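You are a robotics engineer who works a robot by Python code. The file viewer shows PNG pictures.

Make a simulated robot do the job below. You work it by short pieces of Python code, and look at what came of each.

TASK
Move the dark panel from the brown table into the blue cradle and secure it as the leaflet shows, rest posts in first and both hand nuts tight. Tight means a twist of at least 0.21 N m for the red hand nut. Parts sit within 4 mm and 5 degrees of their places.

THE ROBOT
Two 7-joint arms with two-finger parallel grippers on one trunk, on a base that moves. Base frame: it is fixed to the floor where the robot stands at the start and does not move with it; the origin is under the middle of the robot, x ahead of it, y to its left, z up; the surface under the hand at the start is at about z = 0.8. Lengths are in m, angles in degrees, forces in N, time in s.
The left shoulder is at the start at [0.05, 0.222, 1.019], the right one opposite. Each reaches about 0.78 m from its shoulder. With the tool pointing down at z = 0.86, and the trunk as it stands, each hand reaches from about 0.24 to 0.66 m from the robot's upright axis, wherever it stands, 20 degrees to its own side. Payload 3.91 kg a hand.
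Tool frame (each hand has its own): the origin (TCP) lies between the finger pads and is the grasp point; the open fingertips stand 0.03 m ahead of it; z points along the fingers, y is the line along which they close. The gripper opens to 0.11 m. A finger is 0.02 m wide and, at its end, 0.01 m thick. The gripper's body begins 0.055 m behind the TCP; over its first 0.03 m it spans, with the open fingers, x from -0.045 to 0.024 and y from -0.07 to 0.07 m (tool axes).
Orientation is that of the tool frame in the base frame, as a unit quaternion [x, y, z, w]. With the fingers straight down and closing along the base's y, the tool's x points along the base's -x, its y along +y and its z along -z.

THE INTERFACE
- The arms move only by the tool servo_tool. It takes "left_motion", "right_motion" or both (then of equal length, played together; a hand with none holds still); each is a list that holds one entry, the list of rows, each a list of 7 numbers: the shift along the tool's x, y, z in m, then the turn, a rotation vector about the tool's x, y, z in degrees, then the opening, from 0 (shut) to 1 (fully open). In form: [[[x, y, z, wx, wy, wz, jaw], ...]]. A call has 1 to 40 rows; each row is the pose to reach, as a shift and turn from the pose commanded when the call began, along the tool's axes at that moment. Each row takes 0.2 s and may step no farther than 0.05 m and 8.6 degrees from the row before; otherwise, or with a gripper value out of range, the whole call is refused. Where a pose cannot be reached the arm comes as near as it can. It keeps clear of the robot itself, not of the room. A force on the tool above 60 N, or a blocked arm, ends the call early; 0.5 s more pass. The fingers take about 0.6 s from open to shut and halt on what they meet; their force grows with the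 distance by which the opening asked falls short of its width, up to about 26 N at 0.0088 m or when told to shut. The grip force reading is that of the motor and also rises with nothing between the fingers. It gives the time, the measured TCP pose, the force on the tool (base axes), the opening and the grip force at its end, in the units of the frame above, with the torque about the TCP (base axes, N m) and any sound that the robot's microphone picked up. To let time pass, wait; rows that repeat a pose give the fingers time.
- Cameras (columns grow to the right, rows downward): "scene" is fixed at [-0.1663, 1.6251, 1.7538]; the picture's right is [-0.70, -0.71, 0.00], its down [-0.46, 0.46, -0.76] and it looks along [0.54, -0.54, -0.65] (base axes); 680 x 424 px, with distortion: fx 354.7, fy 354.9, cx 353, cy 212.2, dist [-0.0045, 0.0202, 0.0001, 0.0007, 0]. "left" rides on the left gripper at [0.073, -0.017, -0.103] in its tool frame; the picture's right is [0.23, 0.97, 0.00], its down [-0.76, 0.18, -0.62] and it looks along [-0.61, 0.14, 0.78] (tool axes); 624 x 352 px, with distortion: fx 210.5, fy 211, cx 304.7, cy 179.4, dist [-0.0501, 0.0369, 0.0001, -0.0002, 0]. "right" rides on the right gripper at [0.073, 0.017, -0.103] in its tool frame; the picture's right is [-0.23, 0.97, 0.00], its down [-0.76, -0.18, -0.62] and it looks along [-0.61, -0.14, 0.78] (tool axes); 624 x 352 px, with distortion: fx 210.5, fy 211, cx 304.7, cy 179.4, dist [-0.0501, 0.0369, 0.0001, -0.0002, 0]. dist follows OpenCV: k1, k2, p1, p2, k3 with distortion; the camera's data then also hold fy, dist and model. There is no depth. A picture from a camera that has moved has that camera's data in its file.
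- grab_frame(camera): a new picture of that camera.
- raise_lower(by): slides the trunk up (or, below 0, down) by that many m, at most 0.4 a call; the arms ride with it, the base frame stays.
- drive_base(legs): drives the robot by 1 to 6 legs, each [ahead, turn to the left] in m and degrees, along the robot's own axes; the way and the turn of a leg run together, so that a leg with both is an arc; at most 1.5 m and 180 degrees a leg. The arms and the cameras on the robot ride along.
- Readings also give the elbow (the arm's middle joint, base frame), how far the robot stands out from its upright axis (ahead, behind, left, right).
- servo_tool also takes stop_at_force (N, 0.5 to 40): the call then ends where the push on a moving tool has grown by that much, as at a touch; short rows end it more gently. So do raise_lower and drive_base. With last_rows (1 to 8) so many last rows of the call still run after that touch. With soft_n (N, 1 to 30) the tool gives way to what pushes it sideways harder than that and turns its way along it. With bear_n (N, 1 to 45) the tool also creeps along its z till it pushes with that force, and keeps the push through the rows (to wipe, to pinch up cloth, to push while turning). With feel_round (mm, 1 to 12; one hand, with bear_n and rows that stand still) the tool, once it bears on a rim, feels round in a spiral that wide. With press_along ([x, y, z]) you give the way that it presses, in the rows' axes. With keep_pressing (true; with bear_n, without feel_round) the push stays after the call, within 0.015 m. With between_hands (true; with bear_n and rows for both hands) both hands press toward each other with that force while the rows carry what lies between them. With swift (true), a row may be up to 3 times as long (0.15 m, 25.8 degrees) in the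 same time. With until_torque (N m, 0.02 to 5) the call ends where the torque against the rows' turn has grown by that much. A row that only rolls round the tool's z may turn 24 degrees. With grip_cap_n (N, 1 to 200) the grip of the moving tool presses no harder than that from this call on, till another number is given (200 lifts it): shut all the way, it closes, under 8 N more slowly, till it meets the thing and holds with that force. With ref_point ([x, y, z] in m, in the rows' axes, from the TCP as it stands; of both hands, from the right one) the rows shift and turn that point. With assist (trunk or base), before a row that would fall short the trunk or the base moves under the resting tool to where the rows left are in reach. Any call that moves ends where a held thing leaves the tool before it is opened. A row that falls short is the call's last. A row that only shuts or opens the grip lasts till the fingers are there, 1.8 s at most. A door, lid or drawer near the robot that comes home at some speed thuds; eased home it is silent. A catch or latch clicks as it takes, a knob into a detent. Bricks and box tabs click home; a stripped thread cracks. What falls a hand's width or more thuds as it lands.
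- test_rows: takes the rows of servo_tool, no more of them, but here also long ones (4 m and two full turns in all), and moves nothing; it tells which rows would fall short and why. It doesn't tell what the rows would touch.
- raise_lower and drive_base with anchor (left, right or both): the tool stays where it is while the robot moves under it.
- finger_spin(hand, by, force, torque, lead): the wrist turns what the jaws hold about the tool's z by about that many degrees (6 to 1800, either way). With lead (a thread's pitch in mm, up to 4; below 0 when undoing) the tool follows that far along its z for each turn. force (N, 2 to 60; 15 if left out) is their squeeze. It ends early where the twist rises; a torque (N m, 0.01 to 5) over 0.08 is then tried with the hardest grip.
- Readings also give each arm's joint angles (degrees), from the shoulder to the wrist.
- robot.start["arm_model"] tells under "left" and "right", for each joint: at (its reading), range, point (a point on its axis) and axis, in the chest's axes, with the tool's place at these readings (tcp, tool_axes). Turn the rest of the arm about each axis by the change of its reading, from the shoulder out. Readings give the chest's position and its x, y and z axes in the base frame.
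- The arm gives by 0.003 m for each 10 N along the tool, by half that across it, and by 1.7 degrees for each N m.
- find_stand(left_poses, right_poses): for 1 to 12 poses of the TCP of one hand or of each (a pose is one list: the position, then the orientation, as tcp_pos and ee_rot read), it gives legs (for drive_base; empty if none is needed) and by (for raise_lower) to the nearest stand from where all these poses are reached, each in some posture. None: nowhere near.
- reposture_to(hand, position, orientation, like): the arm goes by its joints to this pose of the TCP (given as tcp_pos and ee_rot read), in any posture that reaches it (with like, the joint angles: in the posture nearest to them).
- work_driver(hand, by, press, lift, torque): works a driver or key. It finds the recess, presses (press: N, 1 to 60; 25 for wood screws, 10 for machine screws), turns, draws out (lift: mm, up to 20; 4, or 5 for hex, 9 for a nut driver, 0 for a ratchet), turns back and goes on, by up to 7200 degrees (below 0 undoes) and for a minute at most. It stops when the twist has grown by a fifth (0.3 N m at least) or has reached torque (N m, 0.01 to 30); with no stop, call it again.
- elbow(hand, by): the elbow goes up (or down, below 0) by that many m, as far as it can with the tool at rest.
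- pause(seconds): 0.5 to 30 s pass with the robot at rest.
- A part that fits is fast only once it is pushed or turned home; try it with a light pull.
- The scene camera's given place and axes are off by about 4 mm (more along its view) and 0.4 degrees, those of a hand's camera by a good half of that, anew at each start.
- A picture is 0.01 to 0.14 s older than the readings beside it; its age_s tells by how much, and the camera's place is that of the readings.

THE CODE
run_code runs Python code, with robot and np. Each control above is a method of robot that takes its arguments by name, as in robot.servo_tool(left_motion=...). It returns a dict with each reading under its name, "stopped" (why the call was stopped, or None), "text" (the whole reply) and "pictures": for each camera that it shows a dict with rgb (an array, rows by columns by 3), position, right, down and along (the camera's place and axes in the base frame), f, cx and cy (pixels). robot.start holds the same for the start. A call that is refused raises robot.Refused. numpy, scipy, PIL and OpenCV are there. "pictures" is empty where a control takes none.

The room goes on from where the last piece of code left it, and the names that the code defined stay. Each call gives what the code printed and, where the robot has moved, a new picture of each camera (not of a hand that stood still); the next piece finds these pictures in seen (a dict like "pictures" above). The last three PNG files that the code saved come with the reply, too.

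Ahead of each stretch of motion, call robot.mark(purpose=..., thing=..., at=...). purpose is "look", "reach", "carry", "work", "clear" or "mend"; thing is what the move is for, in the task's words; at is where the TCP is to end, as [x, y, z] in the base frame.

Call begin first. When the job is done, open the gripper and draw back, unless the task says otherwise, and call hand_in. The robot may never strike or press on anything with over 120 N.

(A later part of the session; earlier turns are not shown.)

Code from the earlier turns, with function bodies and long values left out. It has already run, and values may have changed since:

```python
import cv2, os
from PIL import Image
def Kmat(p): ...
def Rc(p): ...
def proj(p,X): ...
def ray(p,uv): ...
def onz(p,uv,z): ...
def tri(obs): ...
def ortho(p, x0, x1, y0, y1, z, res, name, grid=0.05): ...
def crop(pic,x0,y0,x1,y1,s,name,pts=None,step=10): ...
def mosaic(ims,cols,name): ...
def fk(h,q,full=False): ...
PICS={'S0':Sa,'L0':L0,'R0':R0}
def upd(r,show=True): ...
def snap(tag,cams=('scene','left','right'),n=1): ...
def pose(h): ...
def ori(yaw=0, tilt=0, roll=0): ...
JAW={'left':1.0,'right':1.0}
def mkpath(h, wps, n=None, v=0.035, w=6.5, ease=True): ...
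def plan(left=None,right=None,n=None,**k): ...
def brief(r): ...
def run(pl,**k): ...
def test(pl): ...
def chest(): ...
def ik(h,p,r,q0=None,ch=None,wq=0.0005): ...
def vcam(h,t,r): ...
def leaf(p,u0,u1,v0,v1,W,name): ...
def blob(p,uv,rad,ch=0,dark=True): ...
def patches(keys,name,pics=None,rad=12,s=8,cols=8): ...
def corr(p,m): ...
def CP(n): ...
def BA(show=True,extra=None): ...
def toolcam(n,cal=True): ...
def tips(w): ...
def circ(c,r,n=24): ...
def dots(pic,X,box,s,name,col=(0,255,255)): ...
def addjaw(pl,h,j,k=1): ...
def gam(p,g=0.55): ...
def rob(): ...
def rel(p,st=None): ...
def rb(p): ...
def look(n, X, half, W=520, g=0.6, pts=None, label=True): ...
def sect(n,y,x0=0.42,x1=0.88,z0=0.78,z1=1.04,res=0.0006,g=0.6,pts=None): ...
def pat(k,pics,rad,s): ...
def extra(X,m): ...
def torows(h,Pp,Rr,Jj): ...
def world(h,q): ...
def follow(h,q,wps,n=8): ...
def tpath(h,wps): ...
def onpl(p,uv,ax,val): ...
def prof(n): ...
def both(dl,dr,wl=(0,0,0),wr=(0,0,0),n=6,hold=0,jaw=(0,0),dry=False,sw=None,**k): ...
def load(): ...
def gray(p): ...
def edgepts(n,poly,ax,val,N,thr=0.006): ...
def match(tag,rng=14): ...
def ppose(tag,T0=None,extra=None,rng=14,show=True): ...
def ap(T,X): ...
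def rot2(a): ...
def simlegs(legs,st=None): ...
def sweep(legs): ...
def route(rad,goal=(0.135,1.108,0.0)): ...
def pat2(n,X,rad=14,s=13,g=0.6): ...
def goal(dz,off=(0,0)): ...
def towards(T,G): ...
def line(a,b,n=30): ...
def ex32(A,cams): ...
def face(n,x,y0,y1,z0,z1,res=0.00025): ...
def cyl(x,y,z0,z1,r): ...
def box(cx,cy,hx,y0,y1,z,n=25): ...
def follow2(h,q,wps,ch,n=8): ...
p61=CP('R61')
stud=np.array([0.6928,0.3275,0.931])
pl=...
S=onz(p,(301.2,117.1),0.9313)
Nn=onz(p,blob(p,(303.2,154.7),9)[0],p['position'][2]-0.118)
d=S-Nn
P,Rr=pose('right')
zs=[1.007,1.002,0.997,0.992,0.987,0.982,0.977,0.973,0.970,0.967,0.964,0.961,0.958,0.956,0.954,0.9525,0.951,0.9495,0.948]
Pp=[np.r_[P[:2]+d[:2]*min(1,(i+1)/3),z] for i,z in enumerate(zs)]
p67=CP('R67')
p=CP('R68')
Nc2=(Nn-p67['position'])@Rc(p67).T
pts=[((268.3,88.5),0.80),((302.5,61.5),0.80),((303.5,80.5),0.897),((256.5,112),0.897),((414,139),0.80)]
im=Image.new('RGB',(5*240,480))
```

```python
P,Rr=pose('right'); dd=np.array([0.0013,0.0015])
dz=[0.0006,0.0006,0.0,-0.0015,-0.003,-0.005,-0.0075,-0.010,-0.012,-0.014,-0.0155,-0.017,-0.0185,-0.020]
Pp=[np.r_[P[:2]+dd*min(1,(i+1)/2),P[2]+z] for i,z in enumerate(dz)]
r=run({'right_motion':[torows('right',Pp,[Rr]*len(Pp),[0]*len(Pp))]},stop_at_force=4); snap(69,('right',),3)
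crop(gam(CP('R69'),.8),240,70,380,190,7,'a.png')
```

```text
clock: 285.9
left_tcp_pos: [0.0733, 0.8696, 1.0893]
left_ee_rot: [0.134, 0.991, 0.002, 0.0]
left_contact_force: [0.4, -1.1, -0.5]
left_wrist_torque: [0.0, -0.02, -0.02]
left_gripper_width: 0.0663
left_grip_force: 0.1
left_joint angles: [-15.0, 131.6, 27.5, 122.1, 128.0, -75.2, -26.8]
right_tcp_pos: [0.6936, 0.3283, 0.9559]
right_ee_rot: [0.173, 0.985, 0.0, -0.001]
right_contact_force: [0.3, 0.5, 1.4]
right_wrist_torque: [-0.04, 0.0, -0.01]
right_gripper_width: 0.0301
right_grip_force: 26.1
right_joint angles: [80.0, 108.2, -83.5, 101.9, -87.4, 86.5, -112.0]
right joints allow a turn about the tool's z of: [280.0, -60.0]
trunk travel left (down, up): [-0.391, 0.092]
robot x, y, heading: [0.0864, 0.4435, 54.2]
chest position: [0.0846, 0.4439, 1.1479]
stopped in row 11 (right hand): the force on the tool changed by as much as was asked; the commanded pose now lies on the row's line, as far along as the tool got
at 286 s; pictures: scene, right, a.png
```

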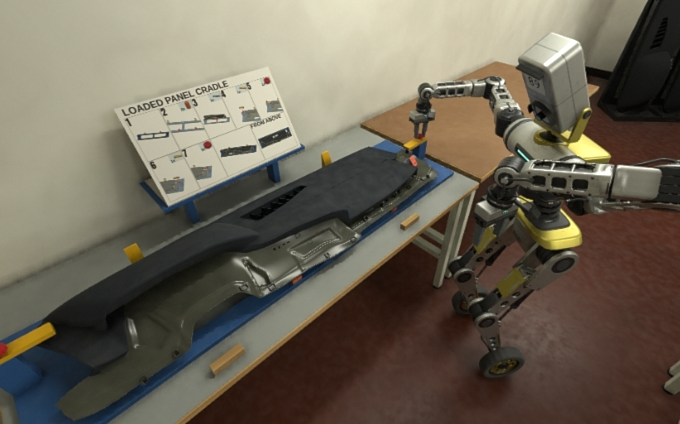

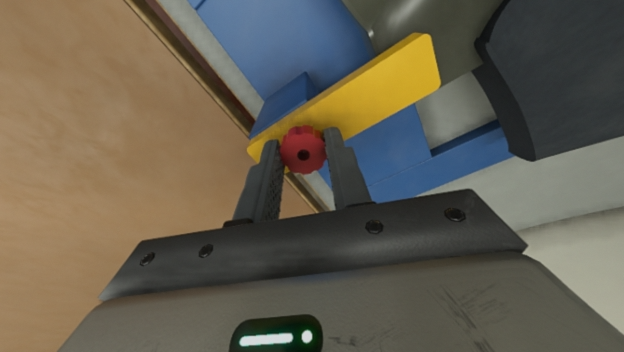

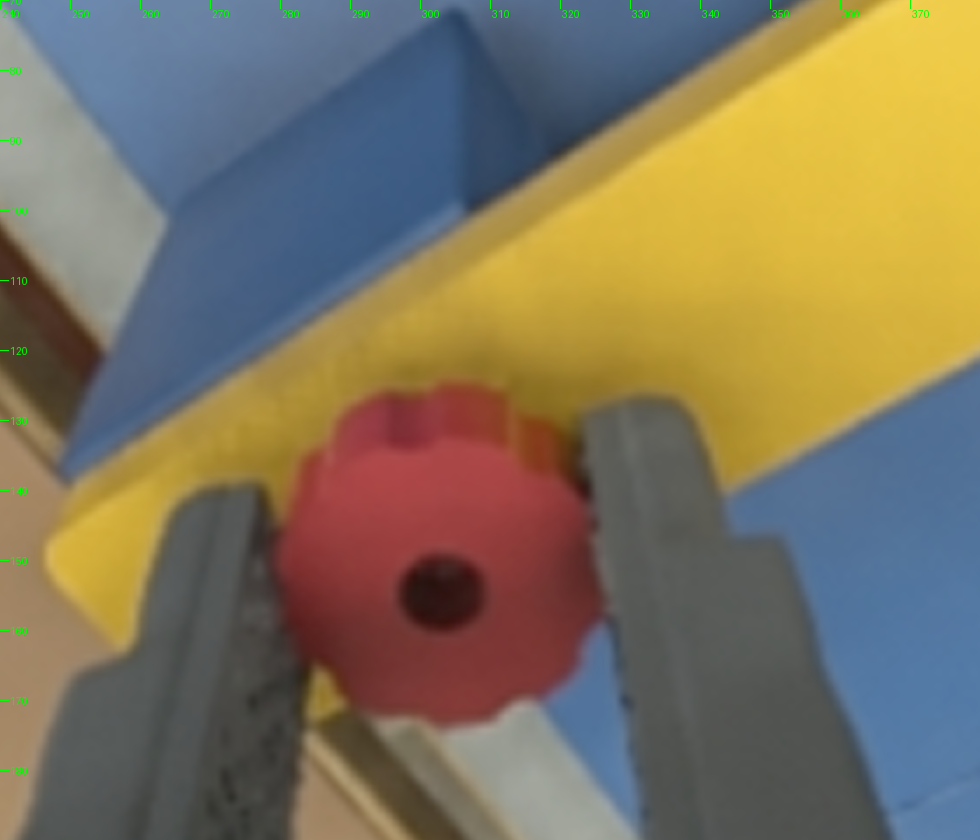

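```python
P,Rr=pose('right')
robot.mark(purpose='work',thing='second red hand nut',at=[float(P[0]),float(P[1]),0.951])
r=robot.finger_spin(hand='right',by=1800,force=15,torque=0.30,lead=1.25); upd(r,False); print(r['text'])
snap(70,('right','scene'),3)
crop(gam(CP('R70'),.8),230,60,380,210,6,'a.png')
```

```text
clock: 342.5
left_tcp_pos: [0.0734, 0.8696, 1.0894]
left_ee_rot: [0.134, 0.991, 0.002, 0.0]
left_contact_force: [0.5, 0.4, 0.5]
left_mean force: [0.16, 0.11, -0.06]
left_wrist_torque: [0.02, 0.01, 0.06]
left_gripper_width: 0.0663
left_grip_force: 0.1
left_joint angles: [-15.0, 131.6, 27.5, 122.1, 128.0, -75.2, -26.8]
left_elbow: [-0.2021, 0.7961, 1.3417]
right_tcp_pos: [0.6928, 0.328, 0.9527]
right_ee_rot: [0.977, 0.211, -0.008, -0.003]
right_contact_force: [0.8, -0.9, -0.2]
right_mean force: [0.11, 0.2, -0.19]
right_wrist_torque: [-0.03, 0.01, 0.01]
right_gripper_width: 0.0473
right_grip_force: 0.0
right_joint angles: [20.2, 118.7, -49.8, 101.0, -64.5, 61.6, 16.7]
right_elbow: [0.4932, 0.172, 1.2753]
trunk travel left (down, up): [-0.391, 0.092]
robot x, y, heading: [0.0864, 0.4434, 54.2]
stands out: [0.399, 0.293, 0.513, 0.64]
chest position: [0.0847, 0.4438, 1.1479]
chest axes: [[0.5844, 0.8114, 0.0], [-0.8114, 0.5844, 0.0], [0.0, 0.0, 1.0]]
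fingers rolled: 1453.0
strokes: 10
stopped: the twist at the wrist rose to the torque asked for
at 343 s; pictures: scene, right, a.png
```

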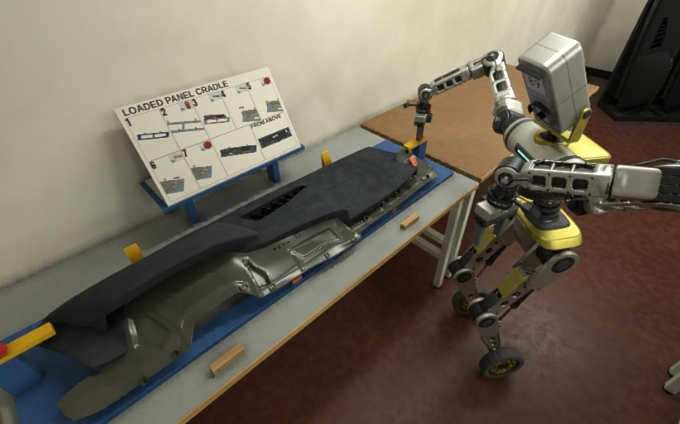

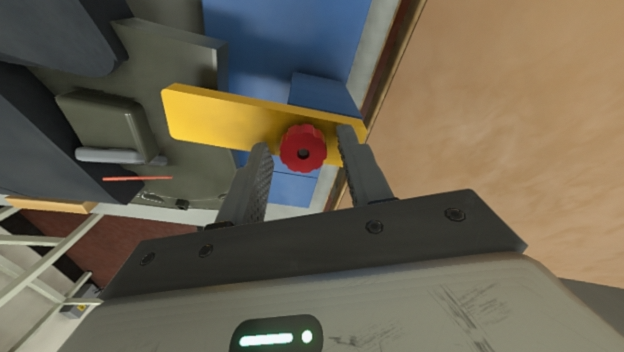

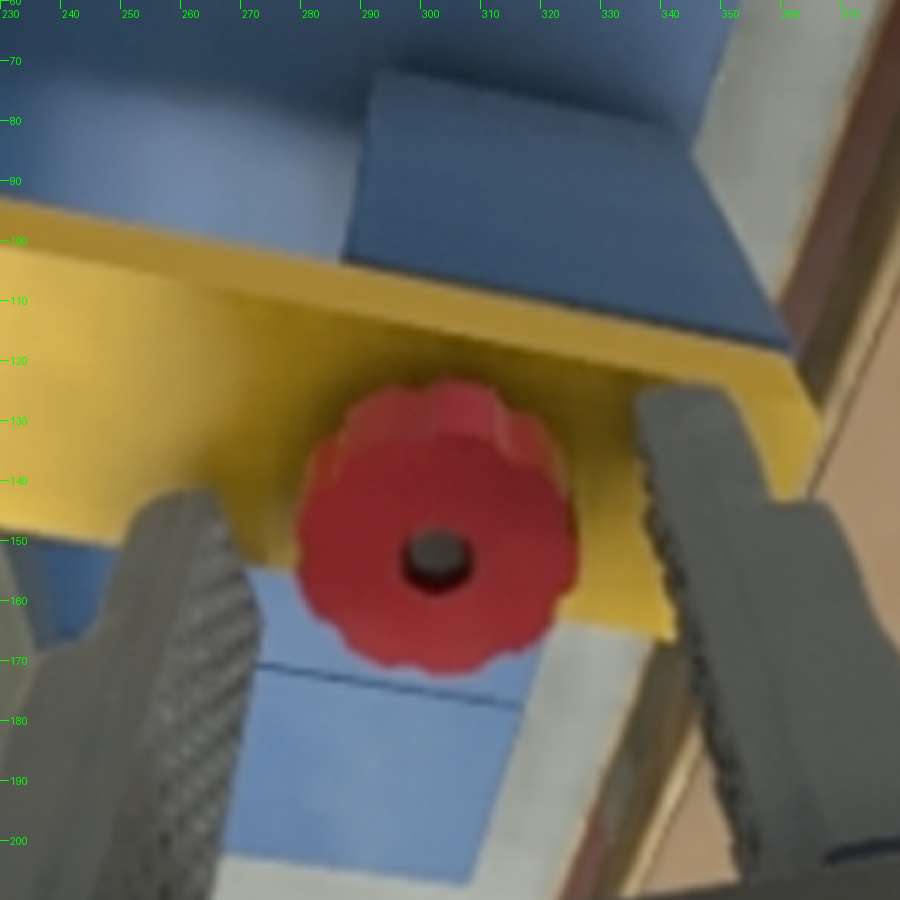

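```python
P,Rr=pose('right'); JAW['right']=0.43
T=np.array([0.50,0.53,1.07])
robot.mark(purpose='clear',thing='second red hand nut',at=[float(v) for v in T])
pl=plan(right=[(P+[0,0,0.04],Rr,0.5),(np.array([0.66,0.36,1.05]),None,0.6),(T,None,0.6)],v=0.04)
test(pl); r=run(pl); snap(71,n=4)
s=PICS['S71']
crop(gam(s,.8),0,120,480,424,3,'a.png',step=0)
crop(gam(s,.9),105,60,315,220,6,'b.png',step=0)
im=Image.new('RGB',(1360,424)); im.paste(Image.fromarray(PICS['S0']['rgb']),(0,0)); im.paste(Image.fromarray(s['rgb']),(680,0)); im.save('c.png')
```

```text
every row is in reach
clock: 345.2
left_tcp_pos: [0.0734, 0.8695, 1.0894]
left_ee_rot: [0.134, 0.991, 0.002, -0.001]
left_contact_force: [-1.0, 0.2, -0.3]
left_wrist_torque: [0.0, 0.0, 0.01]
left_gripper_width: 0.0663
left_grip_force: 0.1
left_joint angles: [-15.0, 131.6, 27.5, 122.1, 128.0, -75.2, -26.8]
right_tcp_pos: [0.4996, 0.5293, 1.0679]
right_ee_rot: [0.977, 0.212, -0.006, -0.002]
right_contact_force: [-0.1, -0.1, 0.7]
right_wrist_torque: [0.0, -0.01, -0.01]
right_gripper_width: 0.0656
right_grip_force: 0.0
right_joint angles: [-3.7, 134.0, 9.8, 127.9, -50.2, 67.6, 64.8]
right joints allow a turn about the tool's z of: [110.0, -250.0]
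trunk travel left (down, up): [-0.391, 0.092]
robot x, y, heading: [0.0864, 0.4434, 54.2]
chest position: [0.0847, 0.4438, 1.148]
at 345 s; pictures: scene, right, a.png, b.png, c.png
```

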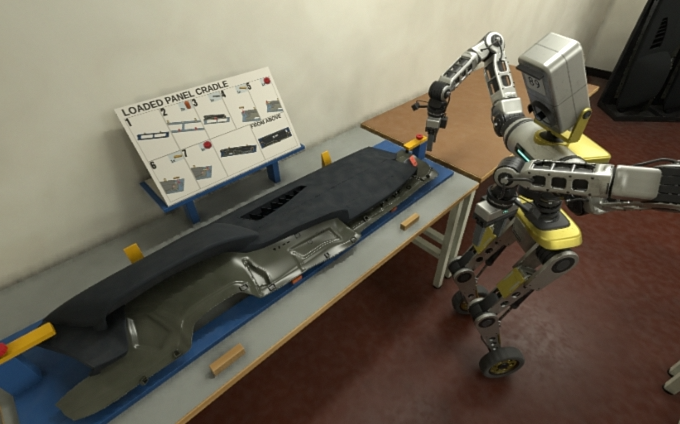

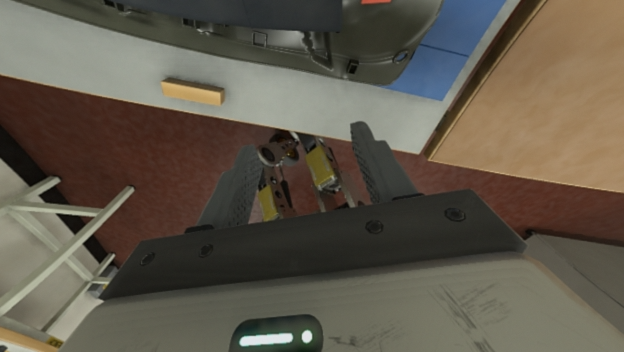

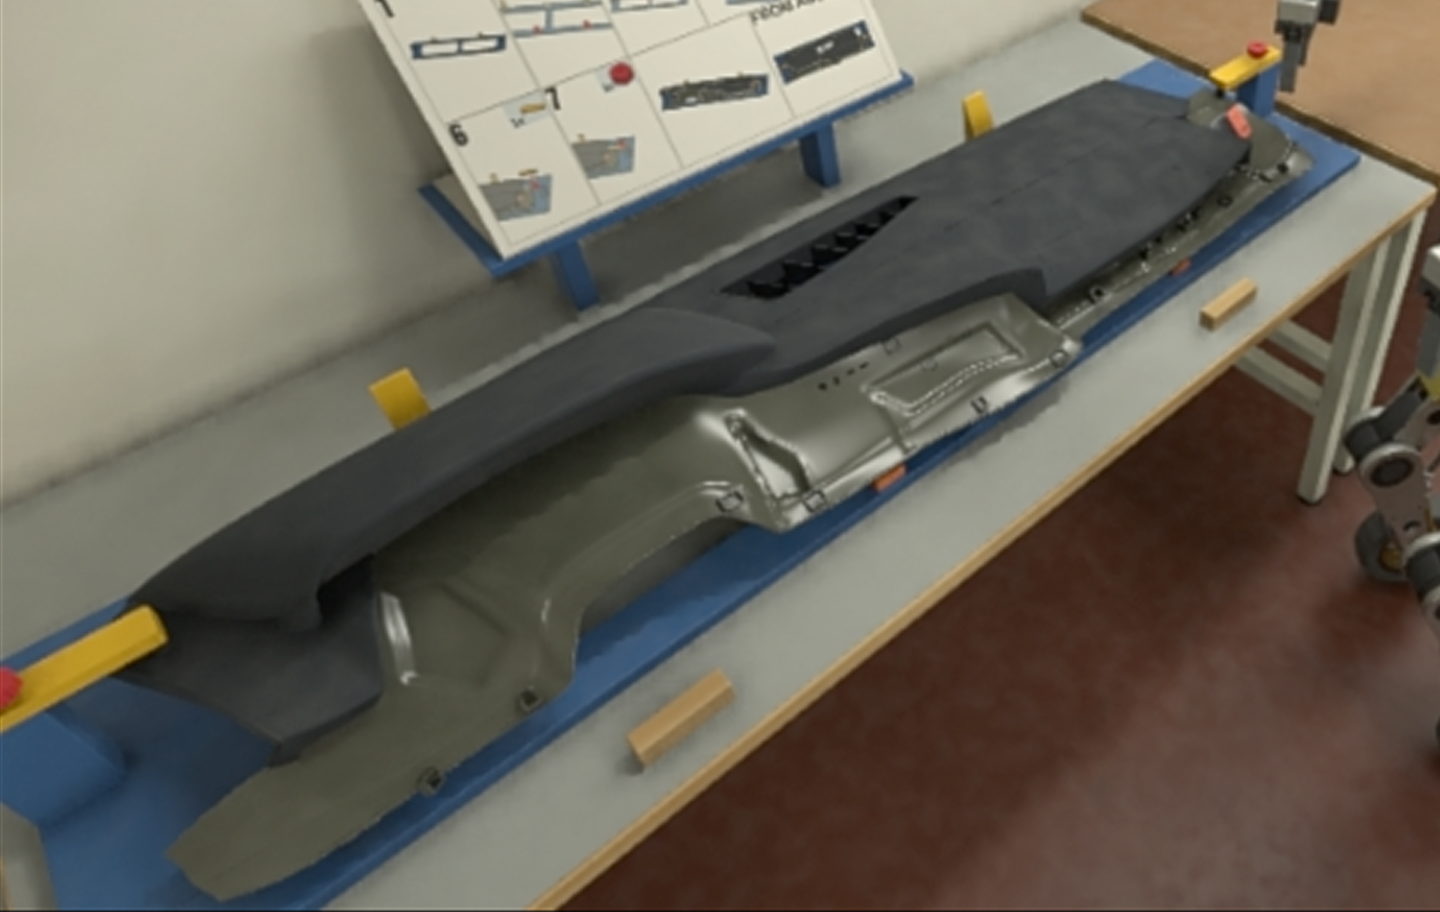

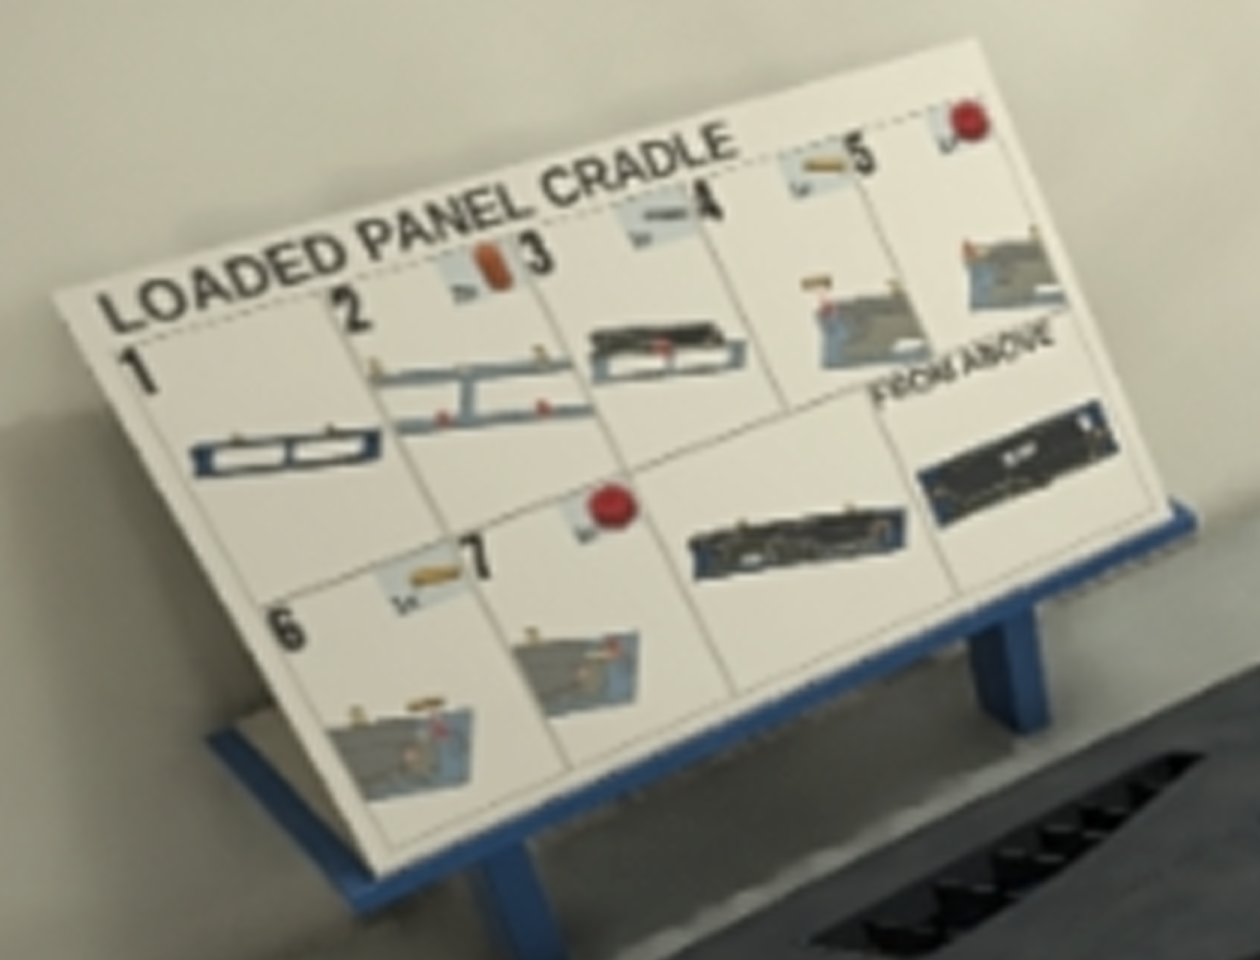

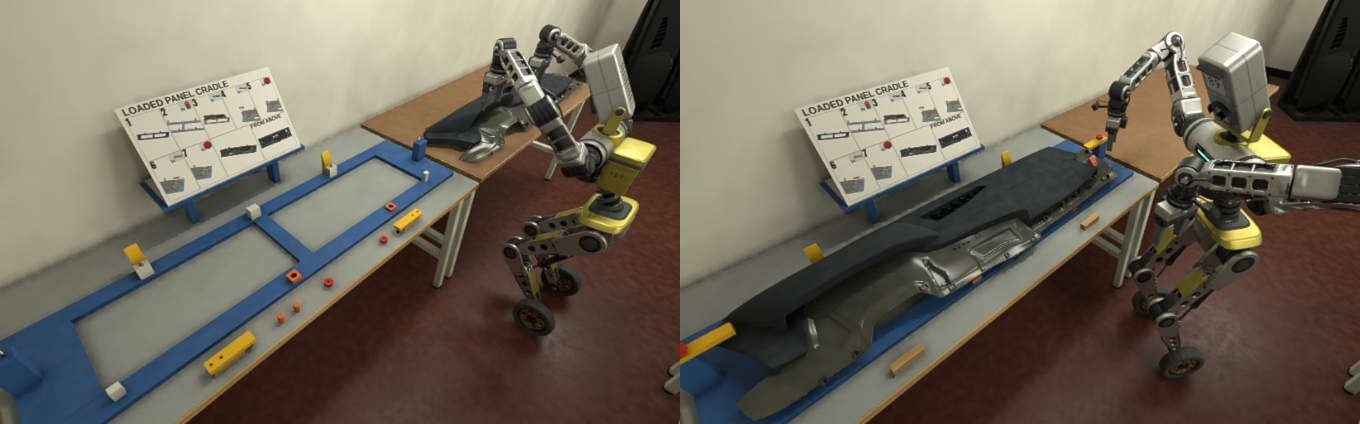

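```python
g=lambda n: cv2.cvtColor(PICS[n]['rgb'],cv2.COLOR_RGB2GRAY).astype(np.float32)
def sh(a,b,box):
    x0,y0,x1,y1=box; W=np.eye(2,3,dtype=np.float32)
    try: cc,W=cv2.findTransformECC(g(a)[y0:y1,x0:x1],g(b)[y0:y1,x0:x1],W,cv2.MOTION_TRANSLATION,(3,100,1e-5),None,1)
    except cv2.error: return None
    return round(cc,2),W[:,2].round(2).tolist()
for n in ('S37','S38','S41','S43','S58'):
    print(n,[sh(n,'S71',b) for b in ((240,180,310,225),(340,143,385,170),(50,395,110,423),(415,160,450,185))])
a=crop(gam(PICS['S71'],.7),0,310,70,380,8,None,step=0); b=crop(gam(PICS['S71'],.7),380,120,450,190,8,None,step=0)
im=Image.new('RGB',(1120,560)); im.paste(a,(0,0)); im.paste(b,(560,0)); im.save('a.png')
```

```text
S37 [(0.97, [0.05999999865889549, -0.10000000149011612]), (0.62, [1.409999966621399, -0.4699999988079071]), (0.99, [0.009999999776482582, 0.019999999552965164]), None]
S38 [(1.0, [0.09000000357627869, -0.0]), (0.48, [2.3399999141693115, 5.829999923706055]), (0.99, [-0.009999999776482582, -0.009999999776482582]), None]
S41 [(0.21, [6.349999904632568, -3.700000047683716]), (0.76, [-7.309999942779541, 4.400000095367432]), (0.97, [-0.03999999910593033, -0.029999999329447746]), None]
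S43 [(0.29, [-12.649999618530273, 8.640000343322754]), (0.48, [10.930000305175781, -13.75]), (0.49, [12.710000038146973, -4.340000152587891]), (0.87, [0.009999999776482582, 0.009999999776482582])]
S58 [(1.0, [-0.009999999776482582, 0.009999999776482582]), (1.0, [0.05000000074505806, -0.0]), (1.0, [0.029999999329447746, 0.009999999776482582]), (0.49, [0.2800000011920929, 0.15000000596046448])]
at 345 s; pictures: a.png
```

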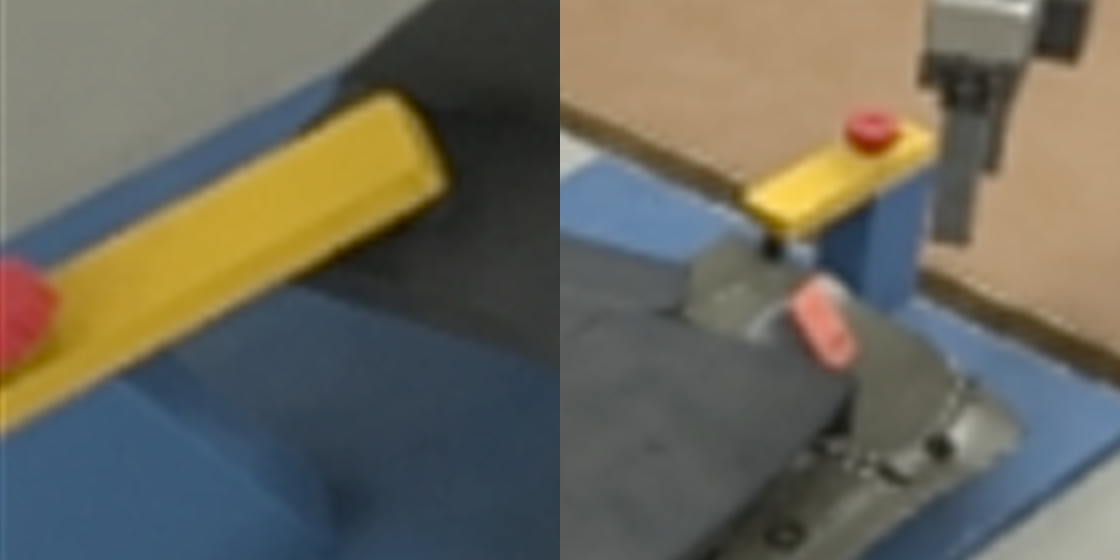

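Request:
hand_in()

```text
Handed in.
```

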